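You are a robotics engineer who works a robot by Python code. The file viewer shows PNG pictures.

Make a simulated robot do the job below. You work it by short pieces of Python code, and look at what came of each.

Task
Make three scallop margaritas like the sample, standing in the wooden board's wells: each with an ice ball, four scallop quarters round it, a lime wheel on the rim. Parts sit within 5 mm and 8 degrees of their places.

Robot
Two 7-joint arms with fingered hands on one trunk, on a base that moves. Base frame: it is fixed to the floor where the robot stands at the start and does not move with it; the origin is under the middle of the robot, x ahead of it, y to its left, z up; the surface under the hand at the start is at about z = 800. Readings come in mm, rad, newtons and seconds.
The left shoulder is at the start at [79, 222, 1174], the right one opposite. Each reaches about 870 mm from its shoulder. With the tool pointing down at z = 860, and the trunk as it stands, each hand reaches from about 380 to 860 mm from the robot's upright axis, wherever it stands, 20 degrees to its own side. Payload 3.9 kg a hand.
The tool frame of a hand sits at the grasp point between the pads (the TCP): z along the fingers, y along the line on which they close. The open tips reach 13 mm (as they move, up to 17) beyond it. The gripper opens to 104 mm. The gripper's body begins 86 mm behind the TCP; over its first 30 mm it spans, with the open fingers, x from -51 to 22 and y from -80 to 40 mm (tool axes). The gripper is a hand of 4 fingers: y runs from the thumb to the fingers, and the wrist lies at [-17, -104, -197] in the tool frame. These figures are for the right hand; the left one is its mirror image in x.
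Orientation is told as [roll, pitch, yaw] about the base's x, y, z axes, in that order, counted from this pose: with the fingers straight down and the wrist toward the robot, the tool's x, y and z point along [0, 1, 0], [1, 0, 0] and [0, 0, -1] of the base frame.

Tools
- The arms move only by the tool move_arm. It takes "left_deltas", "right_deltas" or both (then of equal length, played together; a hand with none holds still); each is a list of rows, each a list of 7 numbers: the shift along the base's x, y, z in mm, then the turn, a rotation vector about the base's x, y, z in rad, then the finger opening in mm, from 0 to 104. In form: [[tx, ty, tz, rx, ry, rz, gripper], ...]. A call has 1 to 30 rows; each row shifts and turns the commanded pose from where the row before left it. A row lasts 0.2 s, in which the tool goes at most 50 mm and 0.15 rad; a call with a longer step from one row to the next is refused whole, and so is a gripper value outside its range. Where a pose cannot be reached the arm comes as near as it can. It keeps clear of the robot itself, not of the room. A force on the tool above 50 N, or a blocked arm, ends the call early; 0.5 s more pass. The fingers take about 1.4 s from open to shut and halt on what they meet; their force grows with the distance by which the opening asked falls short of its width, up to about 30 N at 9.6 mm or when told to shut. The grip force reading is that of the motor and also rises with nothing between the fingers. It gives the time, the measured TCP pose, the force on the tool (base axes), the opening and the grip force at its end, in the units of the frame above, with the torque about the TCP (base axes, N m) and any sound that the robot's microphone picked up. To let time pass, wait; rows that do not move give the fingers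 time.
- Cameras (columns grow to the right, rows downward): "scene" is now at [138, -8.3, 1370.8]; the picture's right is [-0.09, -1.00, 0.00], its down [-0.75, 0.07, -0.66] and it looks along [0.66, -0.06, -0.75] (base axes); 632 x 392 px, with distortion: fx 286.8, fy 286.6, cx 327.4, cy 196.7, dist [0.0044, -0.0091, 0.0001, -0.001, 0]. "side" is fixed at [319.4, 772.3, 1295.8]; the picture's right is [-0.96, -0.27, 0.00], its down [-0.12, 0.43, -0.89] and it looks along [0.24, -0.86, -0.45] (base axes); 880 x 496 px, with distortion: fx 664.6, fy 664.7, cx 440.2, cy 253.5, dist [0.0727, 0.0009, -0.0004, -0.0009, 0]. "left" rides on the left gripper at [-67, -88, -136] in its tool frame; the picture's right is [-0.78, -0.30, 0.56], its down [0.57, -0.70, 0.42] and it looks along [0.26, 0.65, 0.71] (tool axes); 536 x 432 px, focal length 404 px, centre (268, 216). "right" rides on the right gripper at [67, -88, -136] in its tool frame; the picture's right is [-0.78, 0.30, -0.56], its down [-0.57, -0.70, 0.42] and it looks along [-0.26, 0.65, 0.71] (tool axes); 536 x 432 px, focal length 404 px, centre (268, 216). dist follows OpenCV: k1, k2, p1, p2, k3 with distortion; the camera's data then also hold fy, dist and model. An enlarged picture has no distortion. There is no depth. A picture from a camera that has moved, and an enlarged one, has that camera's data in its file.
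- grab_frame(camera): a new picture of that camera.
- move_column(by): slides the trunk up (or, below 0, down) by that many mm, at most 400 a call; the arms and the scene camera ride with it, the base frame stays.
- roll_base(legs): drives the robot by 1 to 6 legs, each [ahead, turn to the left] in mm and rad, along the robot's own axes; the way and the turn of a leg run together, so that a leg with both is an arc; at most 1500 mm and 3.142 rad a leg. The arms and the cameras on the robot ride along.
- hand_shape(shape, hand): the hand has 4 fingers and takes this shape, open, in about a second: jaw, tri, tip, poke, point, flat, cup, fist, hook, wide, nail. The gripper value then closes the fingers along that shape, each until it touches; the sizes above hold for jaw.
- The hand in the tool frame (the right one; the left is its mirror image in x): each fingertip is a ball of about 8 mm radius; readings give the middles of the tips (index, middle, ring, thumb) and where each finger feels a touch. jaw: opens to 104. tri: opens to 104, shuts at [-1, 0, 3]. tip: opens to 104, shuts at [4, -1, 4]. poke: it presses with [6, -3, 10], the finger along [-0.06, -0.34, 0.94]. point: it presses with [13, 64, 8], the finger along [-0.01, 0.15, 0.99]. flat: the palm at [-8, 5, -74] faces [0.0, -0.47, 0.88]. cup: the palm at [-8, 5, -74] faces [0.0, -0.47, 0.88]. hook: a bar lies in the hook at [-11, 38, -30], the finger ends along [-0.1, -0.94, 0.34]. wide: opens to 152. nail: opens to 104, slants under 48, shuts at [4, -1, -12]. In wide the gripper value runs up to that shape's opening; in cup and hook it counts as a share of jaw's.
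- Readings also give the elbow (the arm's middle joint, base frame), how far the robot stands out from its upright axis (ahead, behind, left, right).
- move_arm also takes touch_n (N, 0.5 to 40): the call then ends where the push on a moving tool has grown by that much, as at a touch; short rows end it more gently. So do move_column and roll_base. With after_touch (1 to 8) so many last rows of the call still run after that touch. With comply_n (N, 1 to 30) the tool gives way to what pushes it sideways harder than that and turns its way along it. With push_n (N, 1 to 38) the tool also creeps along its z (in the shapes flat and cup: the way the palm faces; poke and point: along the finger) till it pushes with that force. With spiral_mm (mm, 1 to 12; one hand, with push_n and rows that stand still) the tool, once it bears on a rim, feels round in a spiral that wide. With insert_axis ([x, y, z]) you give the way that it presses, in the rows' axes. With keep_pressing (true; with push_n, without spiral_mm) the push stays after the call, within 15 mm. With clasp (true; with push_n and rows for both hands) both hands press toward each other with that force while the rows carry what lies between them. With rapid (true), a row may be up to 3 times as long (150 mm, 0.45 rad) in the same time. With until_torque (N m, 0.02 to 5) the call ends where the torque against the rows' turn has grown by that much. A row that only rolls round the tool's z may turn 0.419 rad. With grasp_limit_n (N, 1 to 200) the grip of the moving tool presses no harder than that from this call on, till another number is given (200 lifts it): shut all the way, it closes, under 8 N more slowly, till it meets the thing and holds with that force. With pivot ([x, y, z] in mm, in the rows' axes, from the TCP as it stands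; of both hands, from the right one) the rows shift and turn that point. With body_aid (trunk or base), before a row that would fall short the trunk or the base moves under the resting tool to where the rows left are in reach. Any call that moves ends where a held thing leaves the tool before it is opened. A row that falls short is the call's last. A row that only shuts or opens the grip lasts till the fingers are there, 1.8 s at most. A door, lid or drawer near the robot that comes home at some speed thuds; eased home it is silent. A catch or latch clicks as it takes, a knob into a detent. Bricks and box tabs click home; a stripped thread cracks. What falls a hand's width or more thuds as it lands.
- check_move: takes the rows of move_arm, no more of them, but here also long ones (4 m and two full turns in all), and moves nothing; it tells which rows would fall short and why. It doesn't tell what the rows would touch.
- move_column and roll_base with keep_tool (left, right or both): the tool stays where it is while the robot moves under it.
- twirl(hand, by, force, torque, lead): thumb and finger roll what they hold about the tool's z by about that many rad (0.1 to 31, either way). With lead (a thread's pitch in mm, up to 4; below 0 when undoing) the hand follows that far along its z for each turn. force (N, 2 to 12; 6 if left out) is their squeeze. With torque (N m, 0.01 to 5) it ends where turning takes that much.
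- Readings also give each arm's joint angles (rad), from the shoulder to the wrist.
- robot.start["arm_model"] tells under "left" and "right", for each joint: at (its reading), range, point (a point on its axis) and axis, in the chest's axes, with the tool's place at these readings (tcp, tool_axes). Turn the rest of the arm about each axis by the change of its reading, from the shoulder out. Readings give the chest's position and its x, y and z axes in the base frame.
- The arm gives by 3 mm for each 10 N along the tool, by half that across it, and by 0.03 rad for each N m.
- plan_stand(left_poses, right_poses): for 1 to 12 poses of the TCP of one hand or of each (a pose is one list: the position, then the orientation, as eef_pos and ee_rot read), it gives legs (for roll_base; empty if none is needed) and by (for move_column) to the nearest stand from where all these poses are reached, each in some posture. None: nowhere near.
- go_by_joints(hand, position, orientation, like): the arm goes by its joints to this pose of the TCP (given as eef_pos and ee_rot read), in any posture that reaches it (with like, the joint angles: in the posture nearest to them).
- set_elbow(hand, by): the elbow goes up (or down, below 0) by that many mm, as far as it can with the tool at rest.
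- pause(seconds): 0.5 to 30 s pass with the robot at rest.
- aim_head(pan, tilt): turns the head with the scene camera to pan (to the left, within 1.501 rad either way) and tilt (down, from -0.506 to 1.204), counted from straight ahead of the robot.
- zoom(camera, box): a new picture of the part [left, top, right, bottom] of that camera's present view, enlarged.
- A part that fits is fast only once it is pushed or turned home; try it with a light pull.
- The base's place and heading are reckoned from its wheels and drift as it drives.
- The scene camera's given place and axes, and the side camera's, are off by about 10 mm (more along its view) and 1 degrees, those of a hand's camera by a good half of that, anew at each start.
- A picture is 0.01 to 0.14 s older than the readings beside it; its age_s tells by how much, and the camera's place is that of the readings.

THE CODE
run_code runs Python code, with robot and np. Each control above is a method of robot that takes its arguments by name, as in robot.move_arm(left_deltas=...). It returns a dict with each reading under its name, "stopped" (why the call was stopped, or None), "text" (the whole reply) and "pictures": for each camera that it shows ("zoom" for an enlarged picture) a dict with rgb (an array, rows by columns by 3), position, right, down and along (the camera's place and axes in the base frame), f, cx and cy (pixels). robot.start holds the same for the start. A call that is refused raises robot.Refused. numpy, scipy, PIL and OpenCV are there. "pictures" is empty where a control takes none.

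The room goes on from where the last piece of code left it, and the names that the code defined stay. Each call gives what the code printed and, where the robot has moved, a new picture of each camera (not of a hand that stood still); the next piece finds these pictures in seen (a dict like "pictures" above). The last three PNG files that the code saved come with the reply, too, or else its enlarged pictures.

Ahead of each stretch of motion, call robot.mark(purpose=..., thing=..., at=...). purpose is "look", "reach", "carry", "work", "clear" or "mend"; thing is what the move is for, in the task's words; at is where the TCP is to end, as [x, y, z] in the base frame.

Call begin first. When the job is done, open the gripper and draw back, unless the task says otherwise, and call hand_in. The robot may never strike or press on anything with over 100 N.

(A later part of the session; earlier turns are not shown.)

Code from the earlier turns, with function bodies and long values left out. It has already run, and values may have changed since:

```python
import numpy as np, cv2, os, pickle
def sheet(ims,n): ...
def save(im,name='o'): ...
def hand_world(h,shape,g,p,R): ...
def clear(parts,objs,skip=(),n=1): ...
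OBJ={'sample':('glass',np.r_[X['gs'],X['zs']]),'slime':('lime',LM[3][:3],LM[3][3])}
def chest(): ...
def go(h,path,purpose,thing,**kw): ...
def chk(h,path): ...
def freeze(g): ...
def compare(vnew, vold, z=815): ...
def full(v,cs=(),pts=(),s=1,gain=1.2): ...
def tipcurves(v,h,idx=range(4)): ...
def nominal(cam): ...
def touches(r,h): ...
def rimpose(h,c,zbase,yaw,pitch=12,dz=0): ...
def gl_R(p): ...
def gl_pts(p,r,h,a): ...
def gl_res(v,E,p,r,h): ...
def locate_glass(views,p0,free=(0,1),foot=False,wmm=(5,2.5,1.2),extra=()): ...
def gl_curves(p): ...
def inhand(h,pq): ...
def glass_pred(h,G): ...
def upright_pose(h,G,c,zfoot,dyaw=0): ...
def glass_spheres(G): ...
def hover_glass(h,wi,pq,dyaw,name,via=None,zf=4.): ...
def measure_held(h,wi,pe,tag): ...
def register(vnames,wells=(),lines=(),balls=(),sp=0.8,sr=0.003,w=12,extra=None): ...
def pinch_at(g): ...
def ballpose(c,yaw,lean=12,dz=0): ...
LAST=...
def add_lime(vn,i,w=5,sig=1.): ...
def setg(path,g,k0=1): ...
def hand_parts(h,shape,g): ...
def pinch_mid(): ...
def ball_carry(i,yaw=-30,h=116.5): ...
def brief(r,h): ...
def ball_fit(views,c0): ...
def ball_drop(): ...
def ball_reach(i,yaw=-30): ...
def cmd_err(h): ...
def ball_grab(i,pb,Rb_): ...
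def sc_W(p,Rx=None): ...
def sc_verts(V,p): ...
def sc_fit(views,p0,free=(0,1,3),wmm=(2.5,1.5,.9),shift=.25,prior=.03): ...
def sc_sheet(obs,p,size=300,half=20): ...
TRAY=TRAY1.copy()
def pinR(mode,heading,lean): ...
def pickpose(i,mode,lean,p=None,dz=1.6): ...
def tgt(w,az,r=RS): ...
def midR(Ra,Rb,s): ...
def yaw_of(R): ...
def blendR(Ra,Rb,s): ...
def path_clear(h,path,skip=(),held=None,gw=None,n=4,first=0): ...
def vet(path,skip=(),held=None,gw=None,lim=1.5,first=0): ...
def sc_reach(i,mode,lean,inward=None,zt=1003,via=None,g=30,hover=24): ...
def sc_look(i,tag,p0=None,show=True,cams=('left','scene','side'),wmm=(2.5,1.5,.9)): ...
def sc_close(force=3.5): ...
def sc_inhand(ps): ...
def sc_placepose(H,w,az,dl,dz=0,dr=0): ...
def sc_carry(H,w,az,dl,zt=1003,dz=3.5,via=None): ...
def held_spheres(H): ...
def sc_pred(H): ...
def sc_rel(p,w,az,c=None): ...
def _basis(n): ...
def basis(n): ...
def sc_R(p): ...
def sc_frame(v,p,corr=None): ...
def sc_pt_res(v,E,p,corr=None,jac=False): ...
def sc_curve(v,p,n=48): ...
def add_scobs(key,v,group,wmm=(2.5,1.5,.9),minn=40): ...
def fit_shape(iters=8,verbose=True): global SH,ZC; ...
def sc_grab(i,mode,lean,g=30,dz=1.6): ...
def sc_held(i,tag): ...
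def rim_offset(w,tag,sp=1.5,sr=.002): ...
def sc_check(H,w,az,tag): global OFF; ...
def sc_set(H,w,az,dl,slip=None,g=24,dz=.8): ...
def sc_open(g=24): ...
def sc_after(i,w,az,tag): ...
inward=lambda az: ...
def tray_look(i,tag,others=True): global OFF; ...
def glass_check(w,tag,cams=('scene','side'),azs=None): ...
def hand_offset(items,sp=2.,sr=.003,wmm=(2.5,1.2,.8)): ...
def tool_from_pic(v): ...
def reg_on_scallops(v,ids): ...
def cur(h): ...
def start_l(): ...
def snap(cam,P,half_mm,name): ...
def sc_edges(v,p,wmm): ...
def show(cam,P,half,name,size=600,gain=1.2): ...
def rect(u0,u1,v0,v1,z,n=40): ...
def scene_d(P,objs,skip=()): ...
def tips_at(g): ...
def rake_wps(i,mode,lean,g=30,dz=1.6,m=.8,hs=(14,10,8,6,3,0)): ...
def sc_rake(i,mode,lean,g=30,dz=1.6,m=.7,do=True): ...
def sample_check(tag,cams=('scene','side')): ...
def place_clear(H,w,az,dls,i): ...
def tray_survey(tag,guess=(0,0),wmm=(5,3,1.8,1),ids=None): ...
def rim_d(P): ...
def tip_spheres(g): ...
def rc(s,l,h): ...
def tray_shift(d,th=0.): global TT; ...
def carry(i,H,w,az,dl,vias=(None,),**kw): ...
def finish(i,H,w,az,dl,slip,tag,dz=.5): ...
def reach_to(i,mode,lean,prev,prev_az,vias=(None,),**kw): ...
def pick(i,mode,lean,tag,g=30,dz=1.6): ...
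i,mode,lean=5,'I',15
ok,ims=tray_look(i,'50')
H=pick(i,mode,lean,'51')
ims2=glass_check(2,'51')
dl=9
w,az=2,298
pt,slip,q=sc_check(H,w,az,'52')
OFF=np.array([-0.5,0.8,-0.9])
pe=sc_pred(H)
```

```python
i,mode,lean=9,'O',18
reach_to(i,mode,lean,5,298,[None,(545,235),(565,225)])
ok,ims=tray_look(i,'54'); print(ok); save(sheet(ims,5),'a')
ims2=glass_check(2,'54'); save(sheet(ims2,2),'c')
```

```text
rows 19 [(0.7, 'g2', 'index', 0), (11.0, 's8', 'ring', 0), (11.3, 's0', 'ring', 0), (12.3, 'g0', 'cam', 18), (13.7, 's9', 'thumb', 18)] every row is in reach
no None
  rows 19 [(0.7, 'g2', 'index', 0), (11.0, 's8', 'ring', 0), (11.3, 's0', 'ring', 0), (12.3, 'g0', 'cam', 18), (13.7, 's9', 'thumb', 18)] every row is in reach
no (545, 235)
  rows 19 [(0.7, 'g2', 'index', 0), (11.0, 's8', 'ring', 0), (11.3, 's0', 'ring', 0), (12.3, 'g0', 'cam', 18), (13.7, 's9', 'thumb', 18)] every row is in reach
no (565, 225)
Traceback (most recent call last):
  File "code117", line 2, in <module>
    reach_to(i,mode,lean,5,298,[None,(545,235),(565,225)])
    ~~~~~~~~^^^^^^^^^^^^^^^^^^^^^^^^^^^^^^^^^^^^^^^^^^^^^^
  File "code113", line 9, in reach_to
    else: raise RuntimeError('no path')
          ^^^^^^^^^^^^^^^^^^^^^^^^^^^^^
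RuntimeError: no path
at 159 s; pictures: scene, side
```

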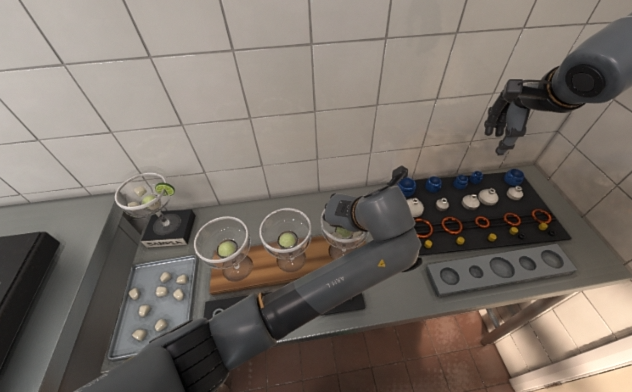

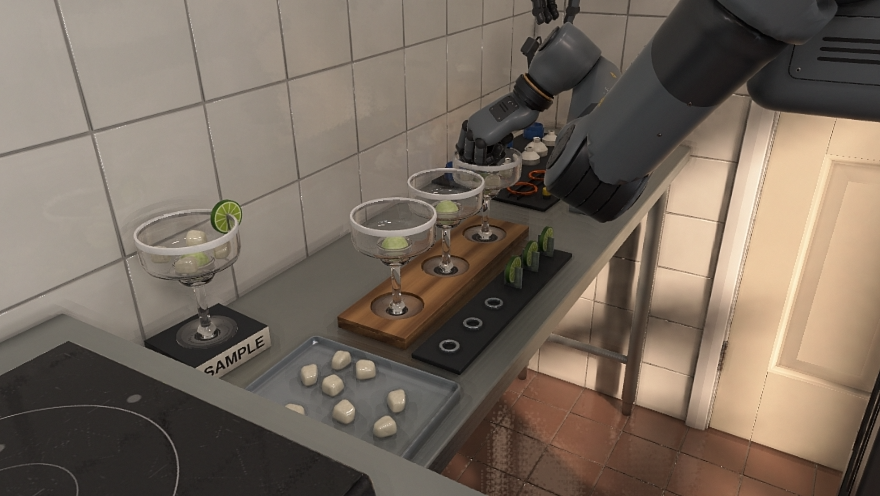

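```python
def reach_to(i,mode,lean,prev,prev_az,vias=(None,),**kw):
    for via in vias:
        path=sc_reach(i,mode,lean,inward(prev_az),via=via,**kw)
        try: vet(path,['s%d'%prev],first=1); break
        except AssertionError: print('no',via)
    else: raise RuntimeError('no path')
    go('left',path,'reach','scallop quarter')
reach_to(i,mode,lean,5,298,[None,(545,235),(565,225)])
ok,ims=tray_look(i,'54'); print(ok); save(sheet(ims,5),'a')
ims2=glass_check(2,'54'); save(sheet(ims2,2),'c')
```

```text
rows 19 [(2.4, 'g2', 'index', 1), (12.3, 'g0', 'cam', 18), (13.7, 's9', 'thumb', 18), (17.7, 's8', 'index', 1), (18.5, 's10', 'thumb', 18)] every row is in reach
t 164.2  | pos [529.7, 256.0, 844.2] rot [17.5 -4.3 59.4] F [-0.1, 0.0, 0.6] w 27.9 gf 0.1 q [ 0.91  1.32 -1.79  2.09  0.77 -1.6   2.54]
   miss [-0.3  0.2  0.6] [ 0.   0.  -0.1]
  hand offset [-0.8   1.08  0.14] sd [0.07 0.15 0.19] [([-0.1, 0.1], -1.5, 98), ([-0.0, 0.0], 0.2, 81), ([0.1, -0.1], 0.4, 100), ([0.0, -0.1], 0.8, 100)]
True
  glass 2 shift [ 0.11 -0.24] 214 220
   az 28 radial 34.0 tangential 0.5 h 114.5 heading err 6.4 (77, [100])
   az 118 radial 33.9 tangential -0.6 h 114.5 heading err 0.4 (59, [77])
   az 208 radial 34.5 tangential 1.0 h 114.5 heading err 2.0 (60, [75])
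   az 298 radial 34.7 tangential 1.0 h 114.5 heading err 0.6 (95, [100])
at 164 s; pictures: scene, left, side, a.png, c.png
```

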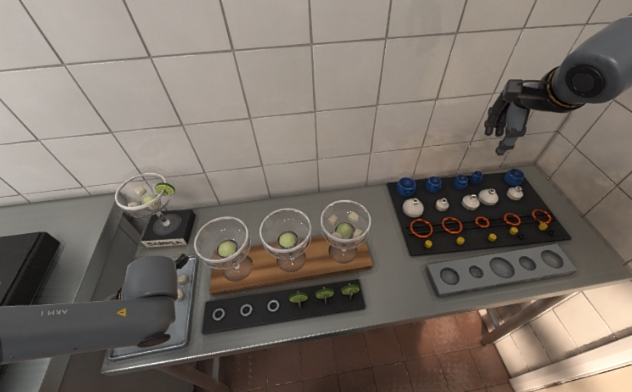

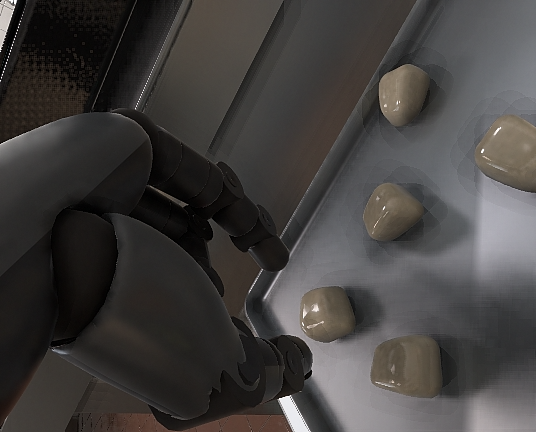

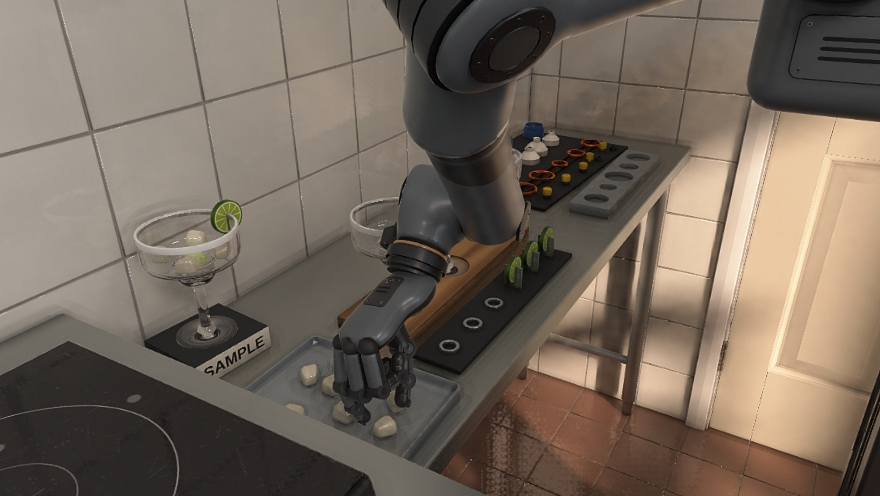

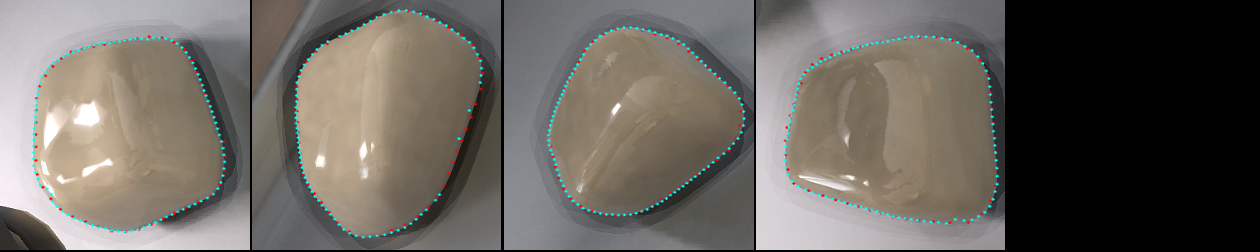

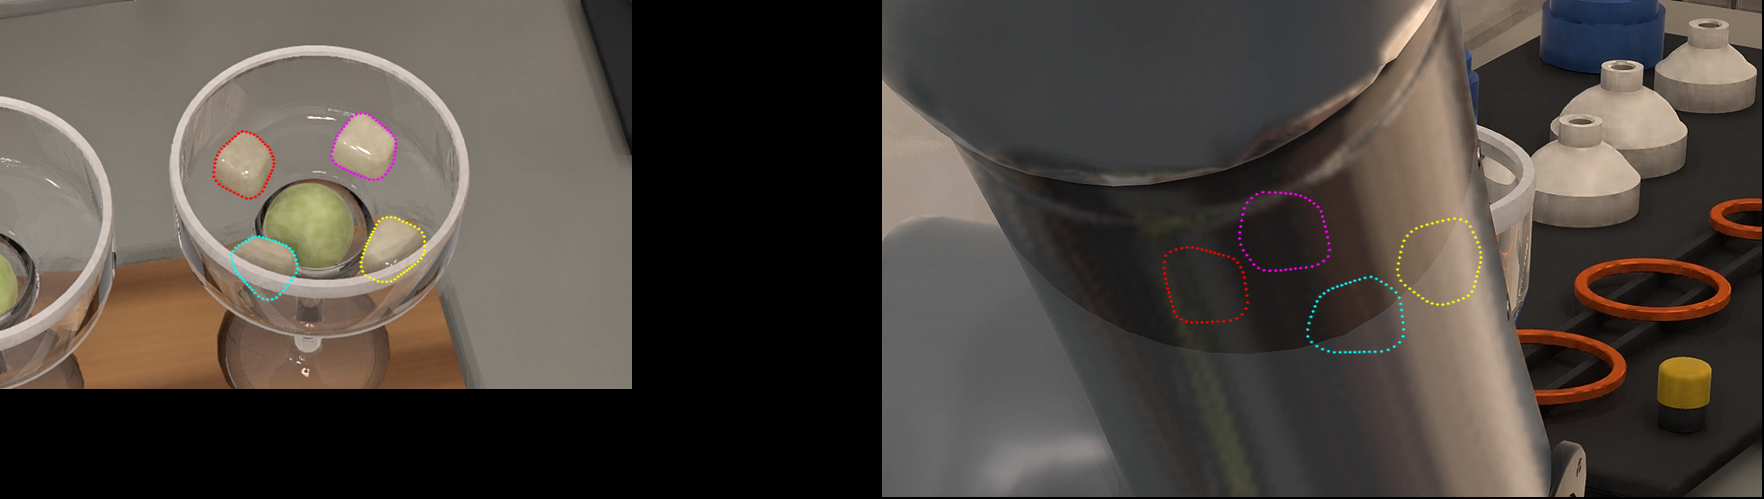

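```python
TRAY[9][3]-=np.radians(.8)
H=pick(i,mode,lean,'55')
place_clear(H,1,28,(3,6,9),i)
```

```text
t 165.2  | pos [531.2, 256.8, 820.2] rot [17.5 -4.3 58.7] F [0.2, 0.0, 0.8] w 27.9 gf 0.0 q [ 0.9   1.26 -1.83  2.02  0.75 -1.56  2.55]
   miss [-0.1  0.2 -0.3] [0.  0.  0.1]
  pinch offset along, across, up [0.13 0.19 1.31]
t 166.3  | pos [531.1, 256.7, 820.4] rot [17.5 -4.3 58.7] F [-0.2, -0.9, 0.8] w 15.2 gf 3.5 q [ 0.9   1.26 -1.83  2.02  0.75 -1.56  2.55]
   tips [[-7.8, 16.4, 5.5], [11.5, -2.6, -50.1], [30.5, -7.2, -57.8], [0.6, -16.2, 3.2]] ['left_touch: [[-6.2, 11.5, 6.2], -, -, [-0.6, -9.1, 5.1]]']
  moved by [0.93 0.08] turned -3.2 (60, [69]) | free fit [ 1.16  0.36 -0.1 ] 0.2 [1.1 5.3]
  in hand [-3.61 -1.71  4.95]
   side [0.19 1.09] 3.3 (61, [68])
  dl 3 yaw -48.0 [[(1.1, 'g1', 'index'), (13.5, 'ball1', 'thumb'), (36.8, 'g0', 'thumb')], [(0.4, 'g1', 'index'), (14.1, 'ball1', 'thumb'), (36.1, 'g0', 'thumb')]]
  dl 6 yaw -49.0 [[(2.2, 'g1', 'index'), (13.2, 'ball1', 'thumb'), (37.7, 'g0', 'thumb')], [(1.4, 'g1', 'index'), (13.8, 'ball1', 'thumb'), (37.0, 'g0', 'thumb')]]
  dl 9 yaw -49.0 [[(2.9, 'g1', 'thumb'), (12.8, 'ball1', 'thumb'), (38.5, 'g0', 'thumb')], [(2.3, 'g1', 'index'), (13.4, 'ball1', 'thumb'), (37.8, 'g0', 'thumb')]]
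at 166 s; pictures: scene, left, side, b.png
```

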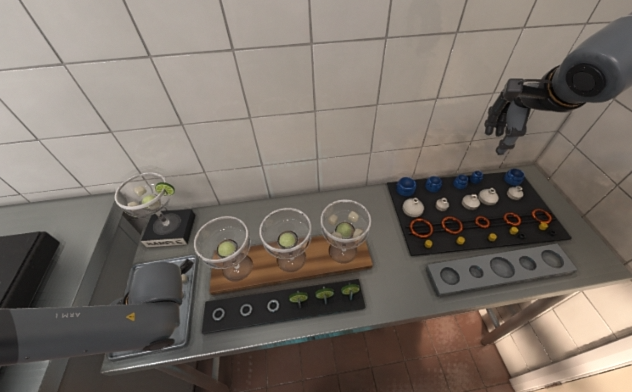

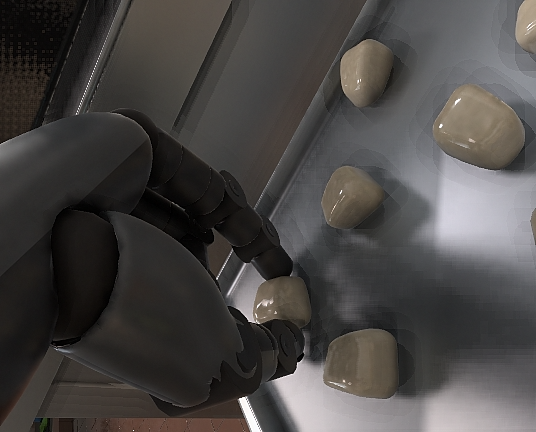

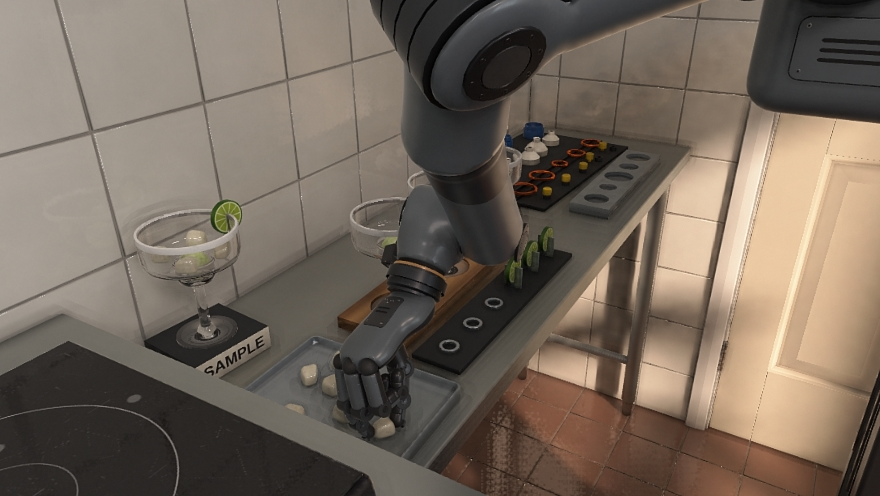

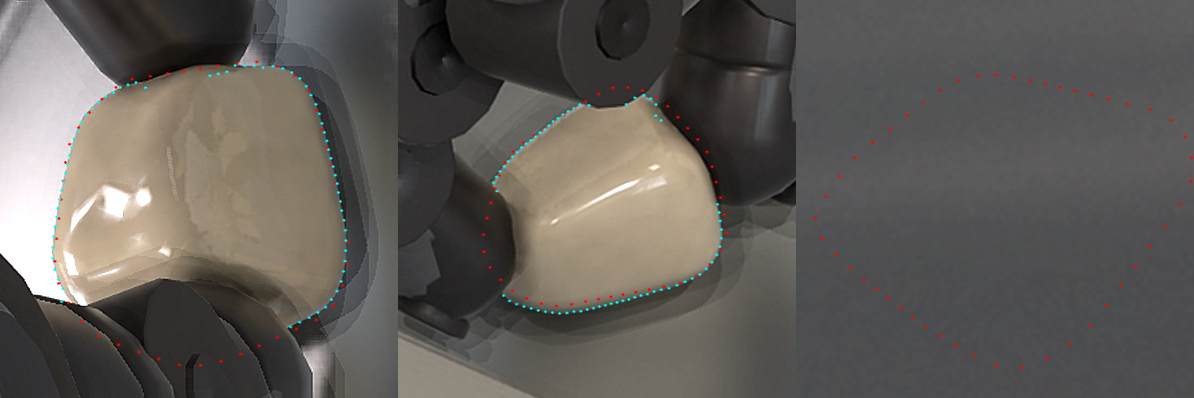

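```python
ps=np.r_[TRAY[9][:3]-OFF+[0.9,0.5,0],TRAY[9][3]+np.radians(1.2)]; H=sc_inhand(ps); print(H[0])
dl=8; w,az=1,28
carry(i,H,w,az,dl,[None,(545,235),(565,225)])
pt,slip,q=sc_check(H,w,az,'56')
```

```text
[-3.39 -1.37  5.04]
  rows 23 [(2.8, 'g1', 'held', 22), (4.9, 'g1', 'index', 22), (7.0, 's10', 'thumb', 0), (7.9, 'ball1', 'held', 22), (10.8, 'g0', 'cam', 0)] every row is in reach
t 171.4  | pos [593.3, -93.4, 937.6] rot [ 25.5  -5.6 -51.5] F [0.5, 0.4, 0.1] w 14.8 gf 3.4 q [ 1.27  0.95 -1.9   2.07  0.1  -1.08  1.37]
   miss [-0.5 -0.  -0.6] [ 0.3  0.1 -0. ]
  hand offset from rim [0.08 0.86 0.75] 93 103
  slip [ 0.04  0.3  -0.94] [ 1.4 -1.7  4. ] (62, [74])
  predicted: radial 32.5 tangential 1.0 h 118.5 heading err -0.0 roll [8.  0.3]
at 171 s; pictures: scene, left, side, a.png
```

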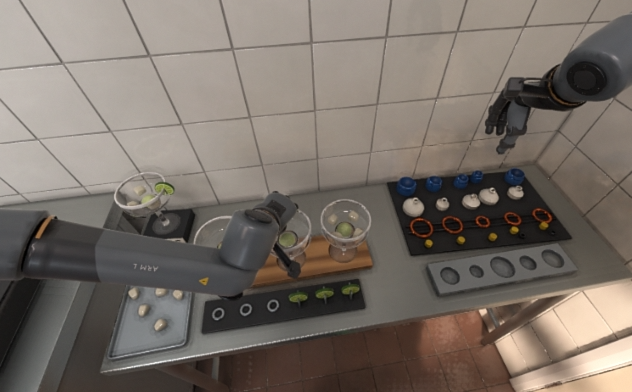

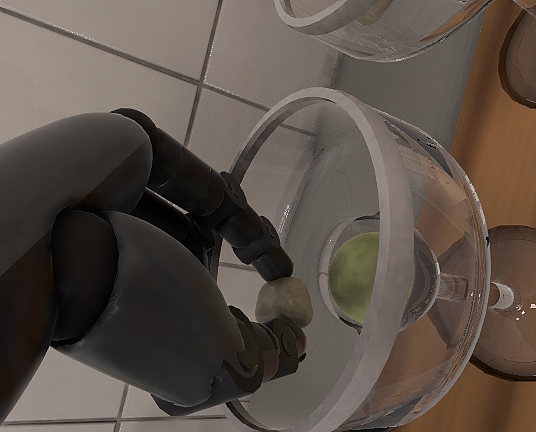

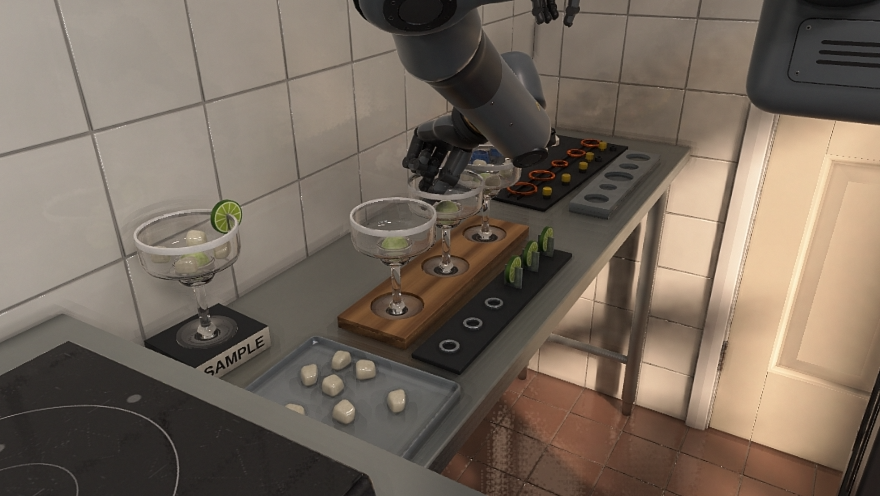

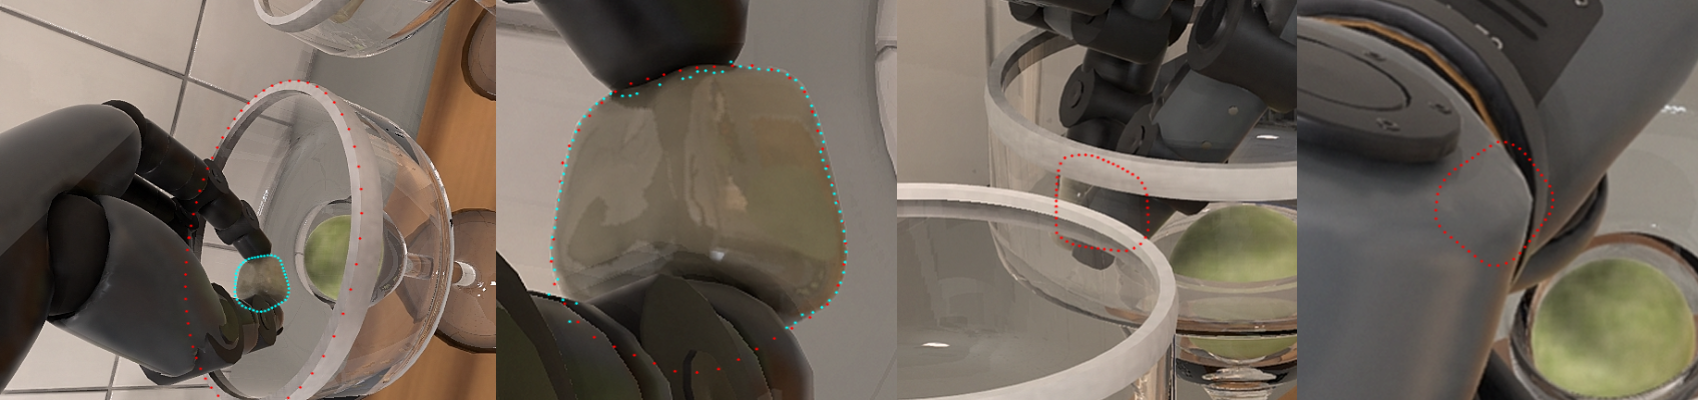

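```python
finish(i,H,w,az,dl,slip*np.r_[1,1,.3,1,1,1],'57',dz=.7)
```

```text
last step [ 0.41 -1.03 -2.79]
t 172.2  | pos [592.7, -95.3, 936.3] rot [ 25.6  -5.6 -51.2] F [0.2, 0.3, -0.1] w 14.8 gf 3.6 q [ 1.27  0.94 -1.9   2.07  0.1  -1.08  1.37]
  at release: radial 32.6 tangential 0.1 h 115.8 heading err 0.3
t 173.6  | pos [592.7, -95.3, 936.2] rot [ 25.6  -5.6 -51.2] F [-0.5, -0.3, 0.1] w 21.7 gf 0.1 q [ 1.27  0.94 -1.9   2.07  0.1  -1.08  1.37]
   tips [[-8.6, 19.3, 5.5], [11.5, -4.1, -45.8], [30.2, -6.7, -53.4], [0.7, -21.7, 3.0]] []
  placed: radial 32.5 tangential 0.5 h 114.5 heading err 2.7 (73, [82])
at 174 s; pictures: scene, left, side, a.png
```

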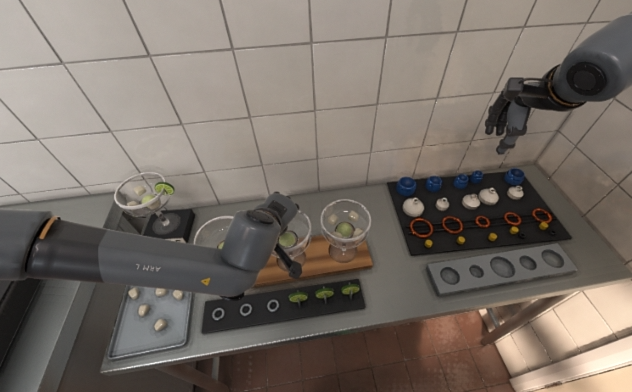

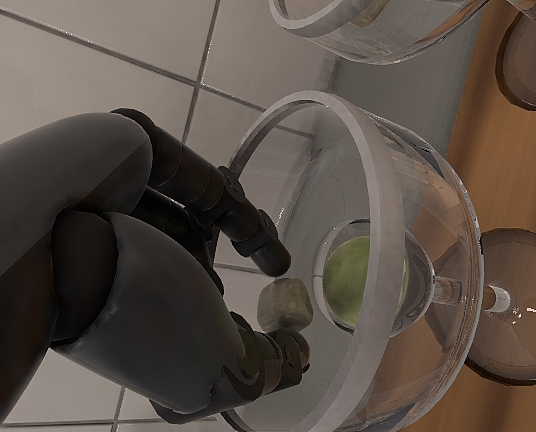

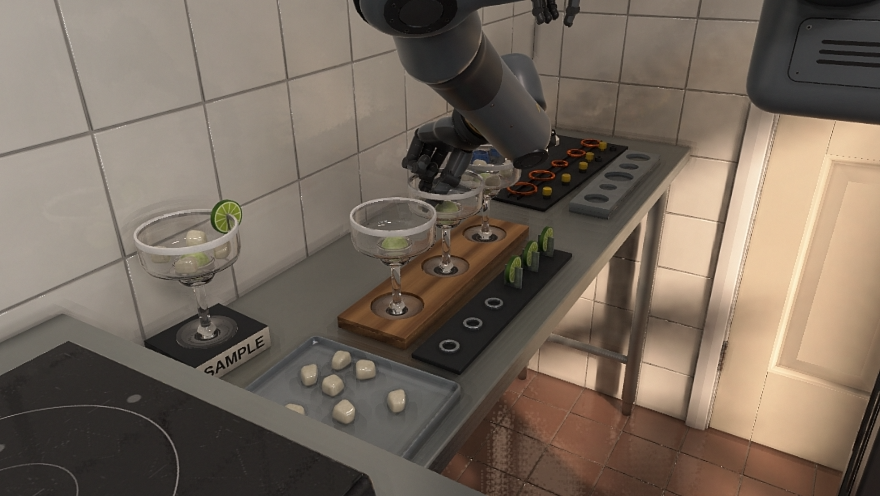

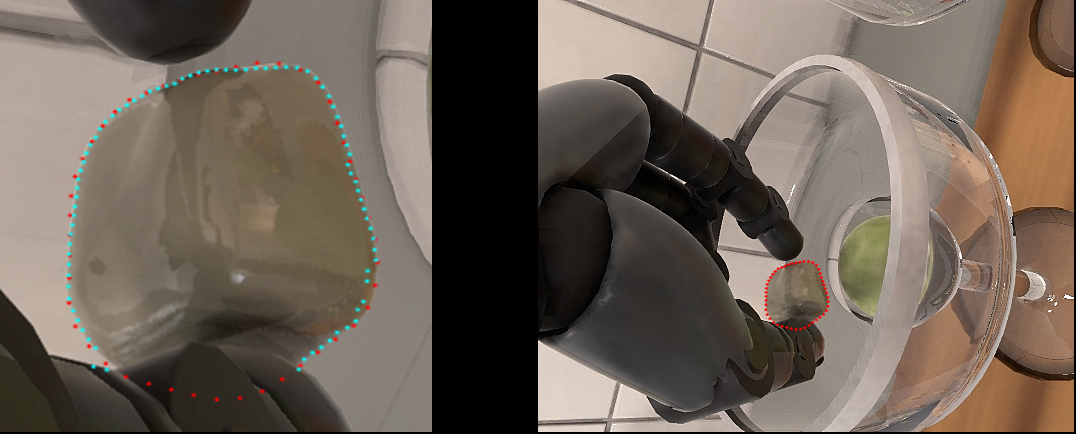

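```python
i,mode,lean=3,'I',15
reach_to(i,mode,lean,9,28,[None,(630,180)])
ok,ims=tray_look(i,'58'); print(ok); save(sheet(ims,5),'a')
ims2=glass_check(1,'58'); save(sheet(ims2,2),'c')
pp,Rp=pickpose(i,mode,lean); print(clear(hand_world('left','tip',30,pp,Rp),OBJ,['s%d'%i,'tray','table'],4))
```

```text
rows 14 [(5.1, 'g1', 'index', 1), (14.8, 's4', 'thumb', 13), (14.9, 's3', 'thumb', 13), (19.2, 'ball1', 'thumb', 1), (25.0, 'sample', 'ring', 10)] every row is in reach
t 177.0  | pos [652.2, 196.3, 842.2] rot [-14.8   3.2 -46.1] F [0.4, -0.4, 0.6] w 25.8 gf 0.1 q [ 0.99  1.39 -1.66  1.53  2.51 -0.41 -0.83]
   miss [ 0.4 -0.4  0.2] [-0.5 -0.1 -0.2]
  hand offset [-2.72  0.68  1.15] sd [0.11 0.11 0.25] [([-0.0, -0.1], 0.3, 80), ([-0.1, 0.0], 0.3, 100), ([0.1, -0.1], -0.5, 100), ([0.0, 0.1], -0.2, 100)]
True
  glass 1 shift [ 0.09 -0.  ] 365 374
   az 28 radial 32.2 tangential -0.1 h 114.5 heading err 0.8 (92, [100])
[(2.8, 's4', 'thumb'), (15.0, 'rim', 'index'), (19.6, 's1', 'index'), (28.2, 's6', 'thumb')]
at 177 s; pictures: scene, left, side, a.png, c.png
```

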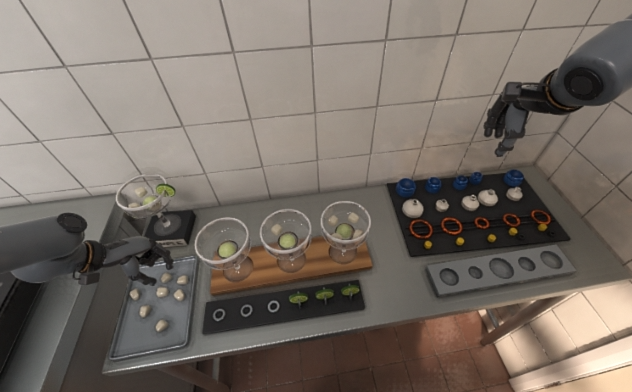

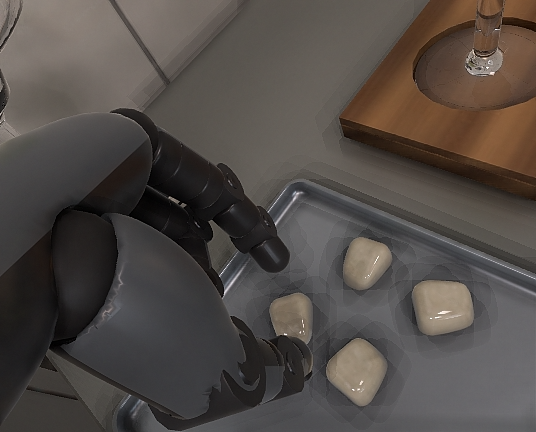

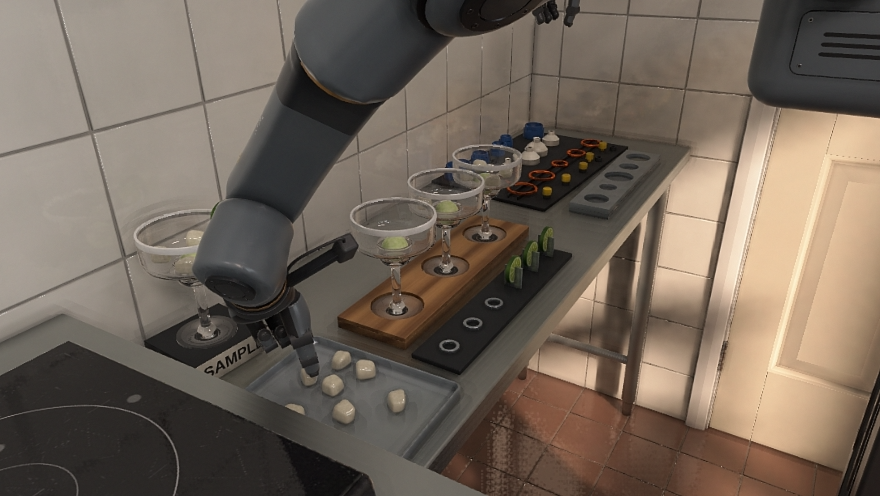

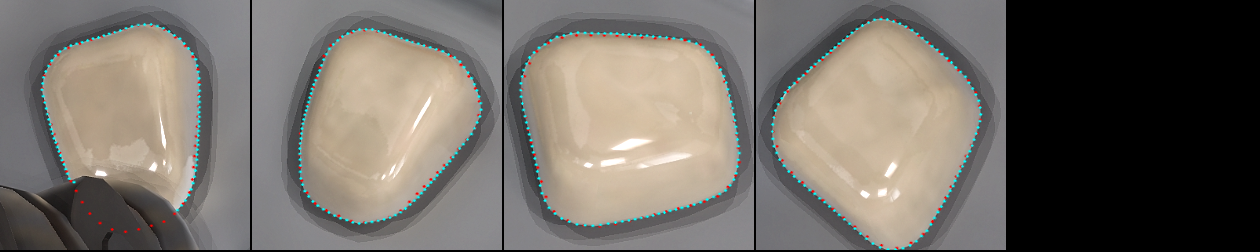

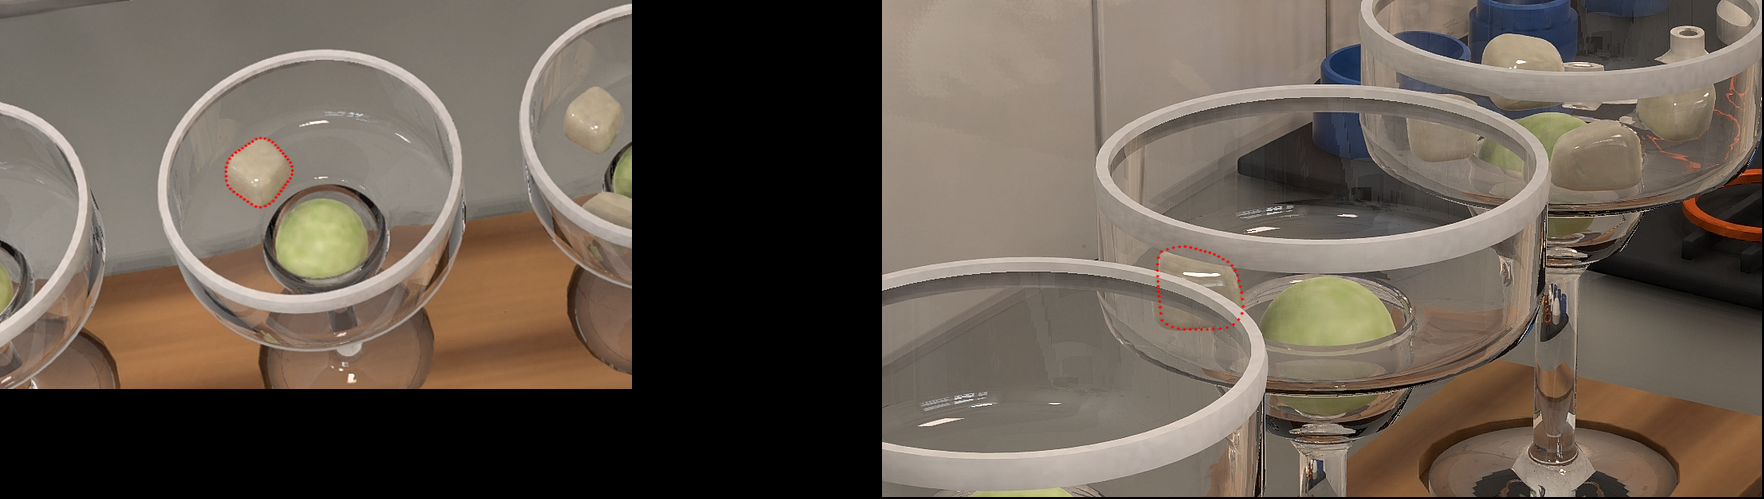

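```python
print(LAST['left_fingertips'])
H=pick(i,mode,lean,'59')
place_clear(H,1,118,(3,6,9),i)
```

```text
[[-8.5, 19.9, 4.9], [11.5, -4.1, -45.8], [30.2, -6.7, -53.4], [0.8, -24.0, 3.4]]
t 178.4  | pos [654.3, 194.6, 819.0] rot [-14.5   3.5 -45.6] F [-0.5, 0.0, 0.5] w 26.0 gf 0.0 q [ 0.9   1.35 -1.57  1.48  2.43 -0.41 -0.79]
   miss [-0.2  0.4 -0. ] [-0.  -0.1  0.3]
  pinch offset along, across, up [ 0.4  -0.05  1.58]
t 179.5  | pos [654.1, 195.1, 818.9] rot [-14.5   3.5 -45.6] F [0.4, -0.2, 0.1] w 16.2 gf 3.4 q [ 0.9   1.35 -1.57  1.48  2.43 -0.41 -0.79]
   tips [[-7.3, 15.6, 4.2], [10.6, -4.3, -49.3], [30.3, -7.3, -58.0], [0.0, -18.2, 2.7]] ['left_touch: [[-7.0, 8.9, 4.6], -, -, [-2.6, -12.4, 5.2]]']
  moved by [-0.96  0.38] turned -1.6 (67, [68]) | free fit [-0.91  0.35  0.02] -1.4 [ 1.8 -0.5]
  in hand [-3.21 -2.27  4.67]
   side [-0.87  3.2 ] 3.8 (37, [70])
   scene [ 1.75 -0.82] 0.8 (74, [77])
  dl 3 yaw -138.0 [[(2.0, 'g1', 'index'), (13.4, 's9', 'thumb'), (15.1, 'ball1', 'thumb')], [(1.3, 'g1', 'index'), (13.6, 's9', 'thumb'), (16.7, 'ball1', 'thumb')]]
  dl 6 yaw -138.0 [[(2.7, 'g1', 'index'), (12.4, 's9', 'thumb'), (14.8, 'ball1', 'thumb')], [(2.2, 'g1', 'index'), (12.7, 's9', 'thumb'), (16.0, 'ball1', 'ring')]]
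  dl 9 yaw -138.0 [[(2.8, 'g1', 'index'), (11.4, 's9', 'thumb'), (14.4, 'ball1', 'ring')], [(2.7, 'g1', 'index'), (11.6, 's9', 'thumb'), (14.4, 'ball1', 'ring')]]
at 180 s; pictures: scene, left, side, b.png
```

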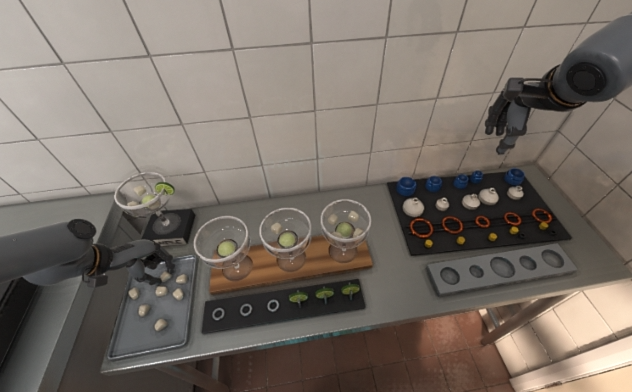

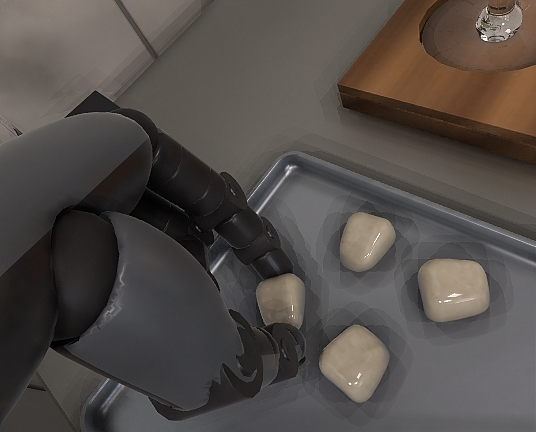

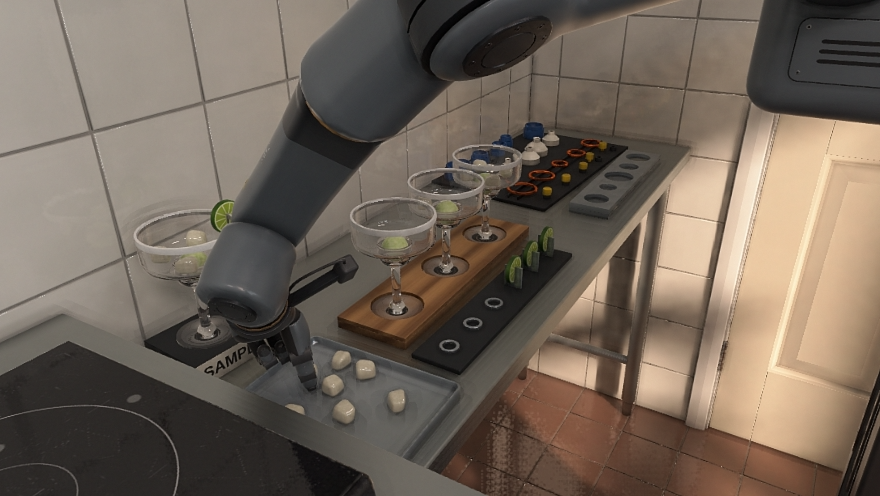

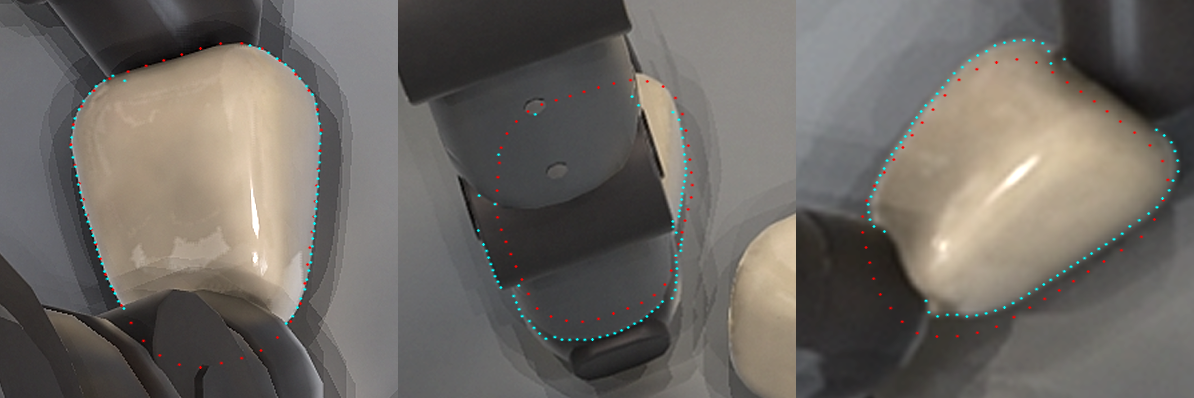

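```python
dl=7; w,az=1,118
carry(i,H,w,az,dl,[None,(630,180)])
pt,slip,q=sc_check(H,w,az,'60')
```

```text
rows 21 [(2.8, 'g1', 'held', 20), (3.6, 'g1', 'index', 20), (7.9, 'ball1', 'held', 20), (8.2, 's4', 'thumb', 0), (13.3, 's9', 'thumb', 20)] every row is in reach
t 184.2  | pos [546.9, -87.1, 934.9] rot [ -21.3    5.2 -138.4] F [0.0, -0.4, -0.2] w 15.2 gf 2.8 q [ 1.33  0.66 -1.51  1.33  2.19 -1.37 -1.21]
   miss [0.4 0.1 0.3] [-0.   0.1 -0.2]
  hand offset from rim [-3.59  0.84  0.83] 58 70
  slip [0.23 0.59 0.32] [-0.4 -5.9  5.9] (66, [71])
  predicted: radial 34.9 tangential 2.4 h 119.4 heading err -0.2 roll [7.  0.1]
at 184 s; pictures: scene, left, side, a.png
```

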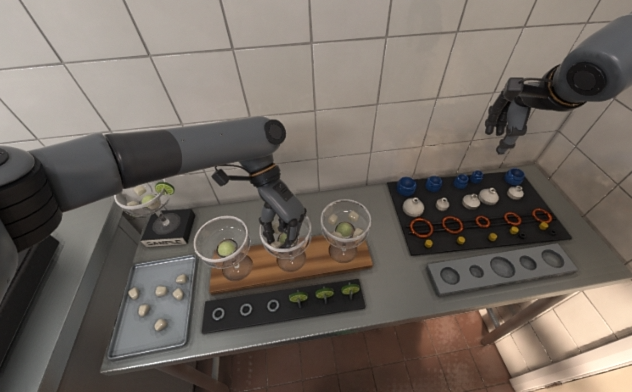

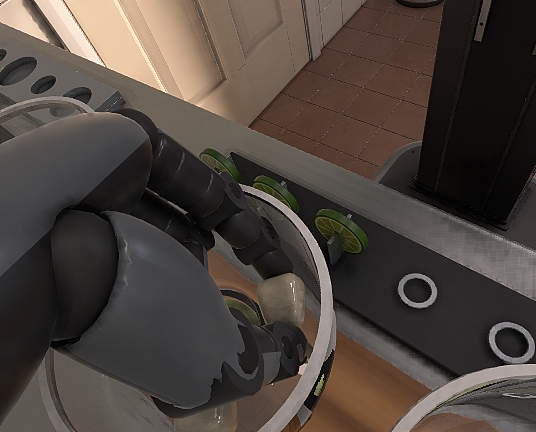

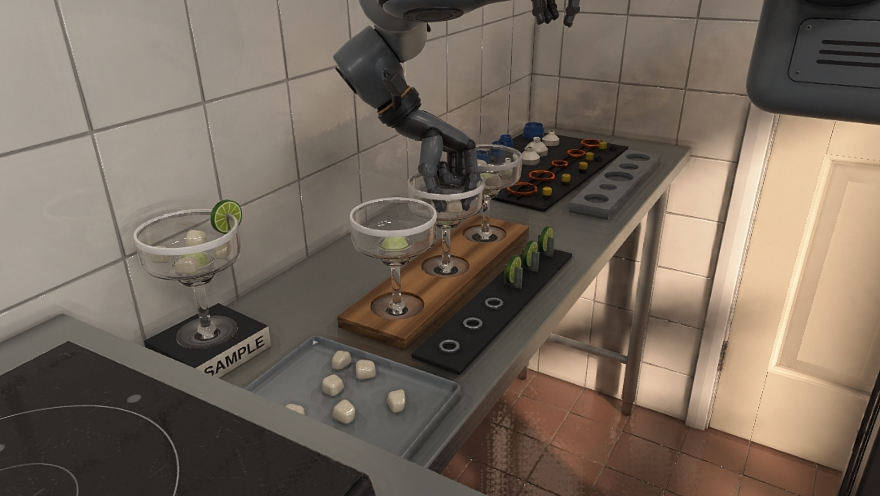

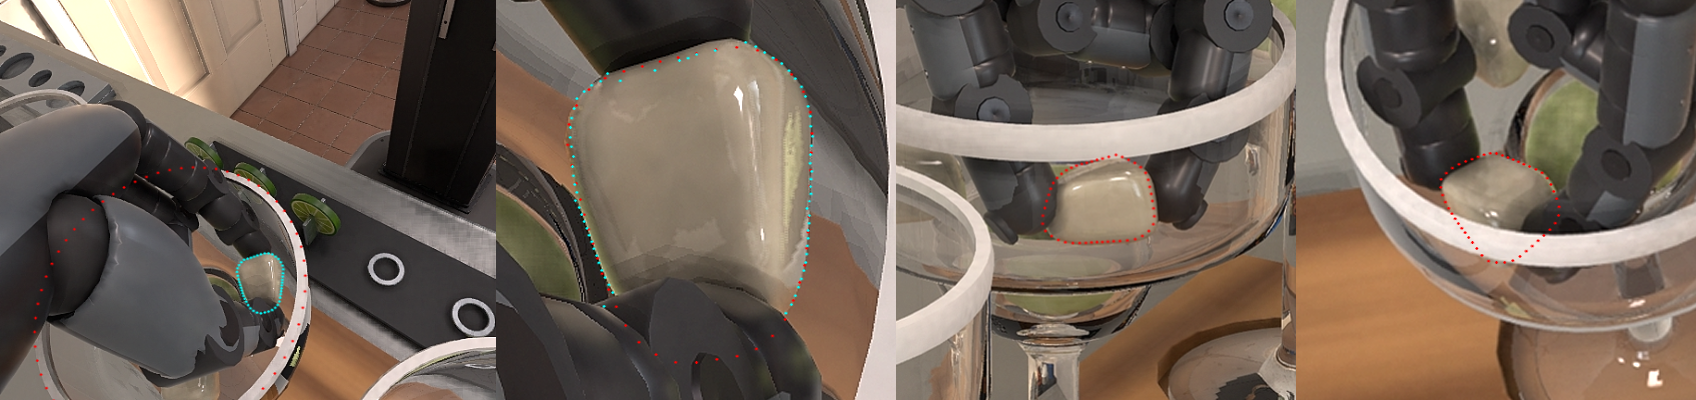

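```python
finish(i,H,w,az,dl,slip,'61',dz=.7)
```

```text
last step [ 3.07 -1.34 -4.17]
t 185.0  | pos [551.0, -88.3, 930.0] rot [ -21.3    5.2 -138.3] F [-0.6, 0.7, 1.0] w 15.3 gf 3.3 q [ 1.32  0.64 -1.51  1.3   2.18 -1.38 -1.22]
  at release: radial 32.7 tangential 0.0 h 115.2 heading err -0.1
t 185.9  | pos [551.3, -88.3, 929.9] rot [ -21.3    5.2 -138.4] F [0.1, -0.7, 0.3] w 23.2 gf 0.0 q [ 1.32  0.64 -1.51  1.3   2.18 -1.38 -1.22]
   tips [[-7.7, 19.4, 4.3], [10.7, -3.8, -51.3], [30.0, -5.6, -57.9], [-0.3, -22.5, 3.1]] ['left_touch: [[-3.9, 21.4, 13.5], -, -, -]']
  placed: radial 32.8 tangential 0.9 h 114.5 heading err 2.6 (73, [80])
at 186 s; pictures: scene, left, side, a.png
```

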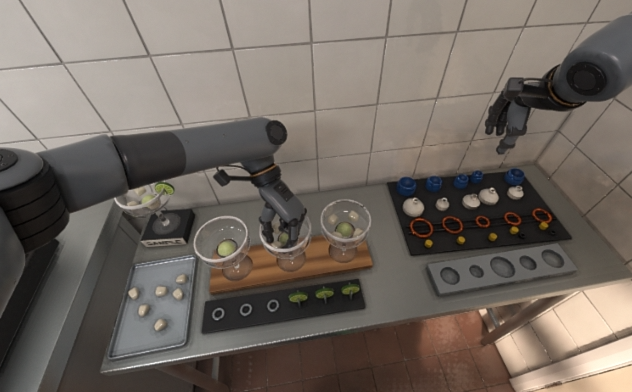

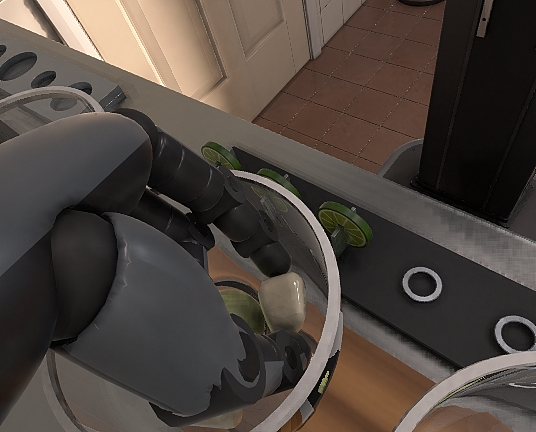

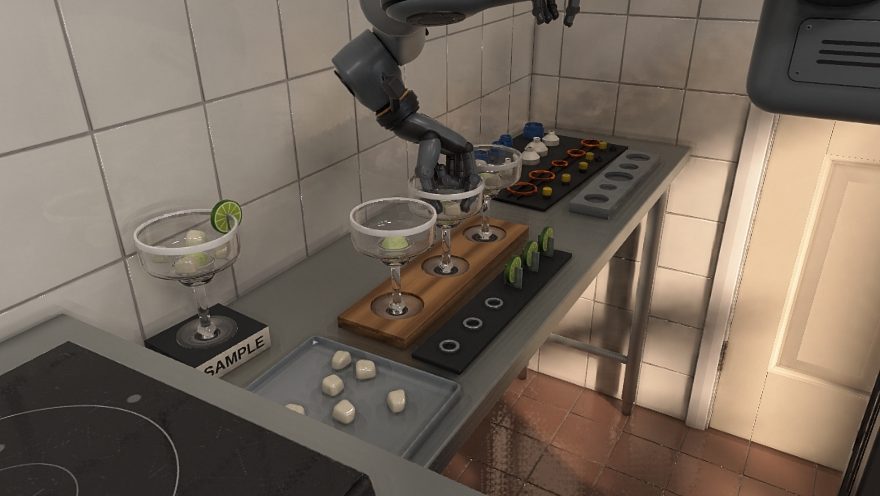

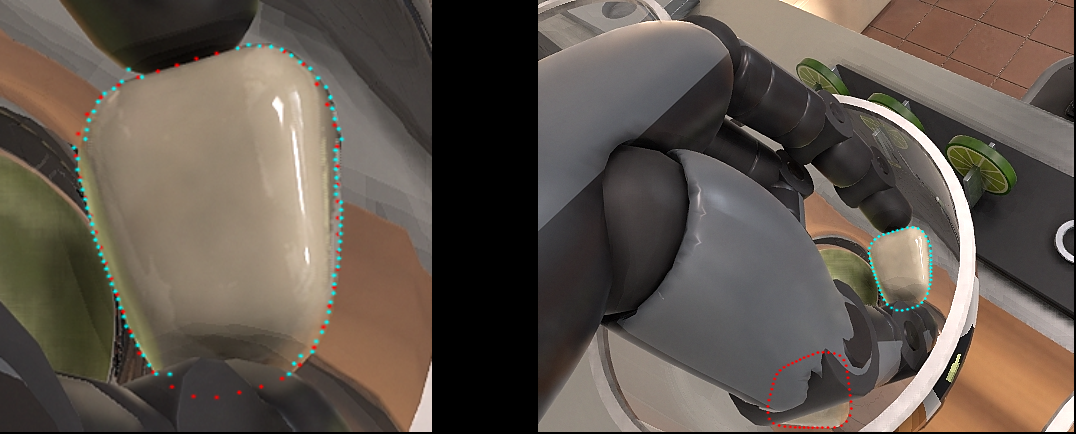

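```python
i,mode,lean=10,'I',15
reach_to(i,mode,lean,3,118,[None,(545,200),(565,195)])
ok,ims=tray_look(i,'62'); print(ok); save(sheet(ims,5),'a')
ims2=glass_check(1,'62'); save(sheet(ims2,2),'c')
pp,Rp=pickpose(i,mode,lean); print(clear(hand_world('left','tip',30,pp,Rp),OBJ,['s%d'%i,'tray','table'],4))
```

```text
rows 18 [(7.0, 'g1', 'thumb', 1), (13.2, 's9', 'thumb', 1), (14.9, 's10', 'thumb', 17), (19.0, 'ball1', 'index', 1), (25.5, 'tray', 'index', 17)] every row is in reach
t 190.1  | pos [533.3, 213.7, 842.2] rot [-14.6   3.6 -48.3] F [-0.1, 0.2, 0.2] w 27.9 gf 0.1 q [ 0.92  1.66 -1.74  1.95  2.41 -0.22 -0.84]
   miss [ 0.4  0.4 -0.4] [-0.  0. -0.]
  hand offset [-2.81 -1.48 -0.06] sd [0.47 0.28 1.12] [([-0.0, 0.0], 0.9, 78)]
True
  glass 1 shift [ 0.12 -0.14] 299 305
   az 28 radial 32.2 tangential -0.1 h 114.5 heading err 1.0 (94, [100])
   az 118 radial 32.2 tangential 1.1 h 114.5 heading err 1.8 (70, [81])
[(15.2, 's7', 'ring'), (20.3, 's2', 'index'), (22.9, 's4', 'ring'), (24.3, 'rim', 'thumb')]
at 190 s; pictures: scene, left, side, a.png, c.png
```

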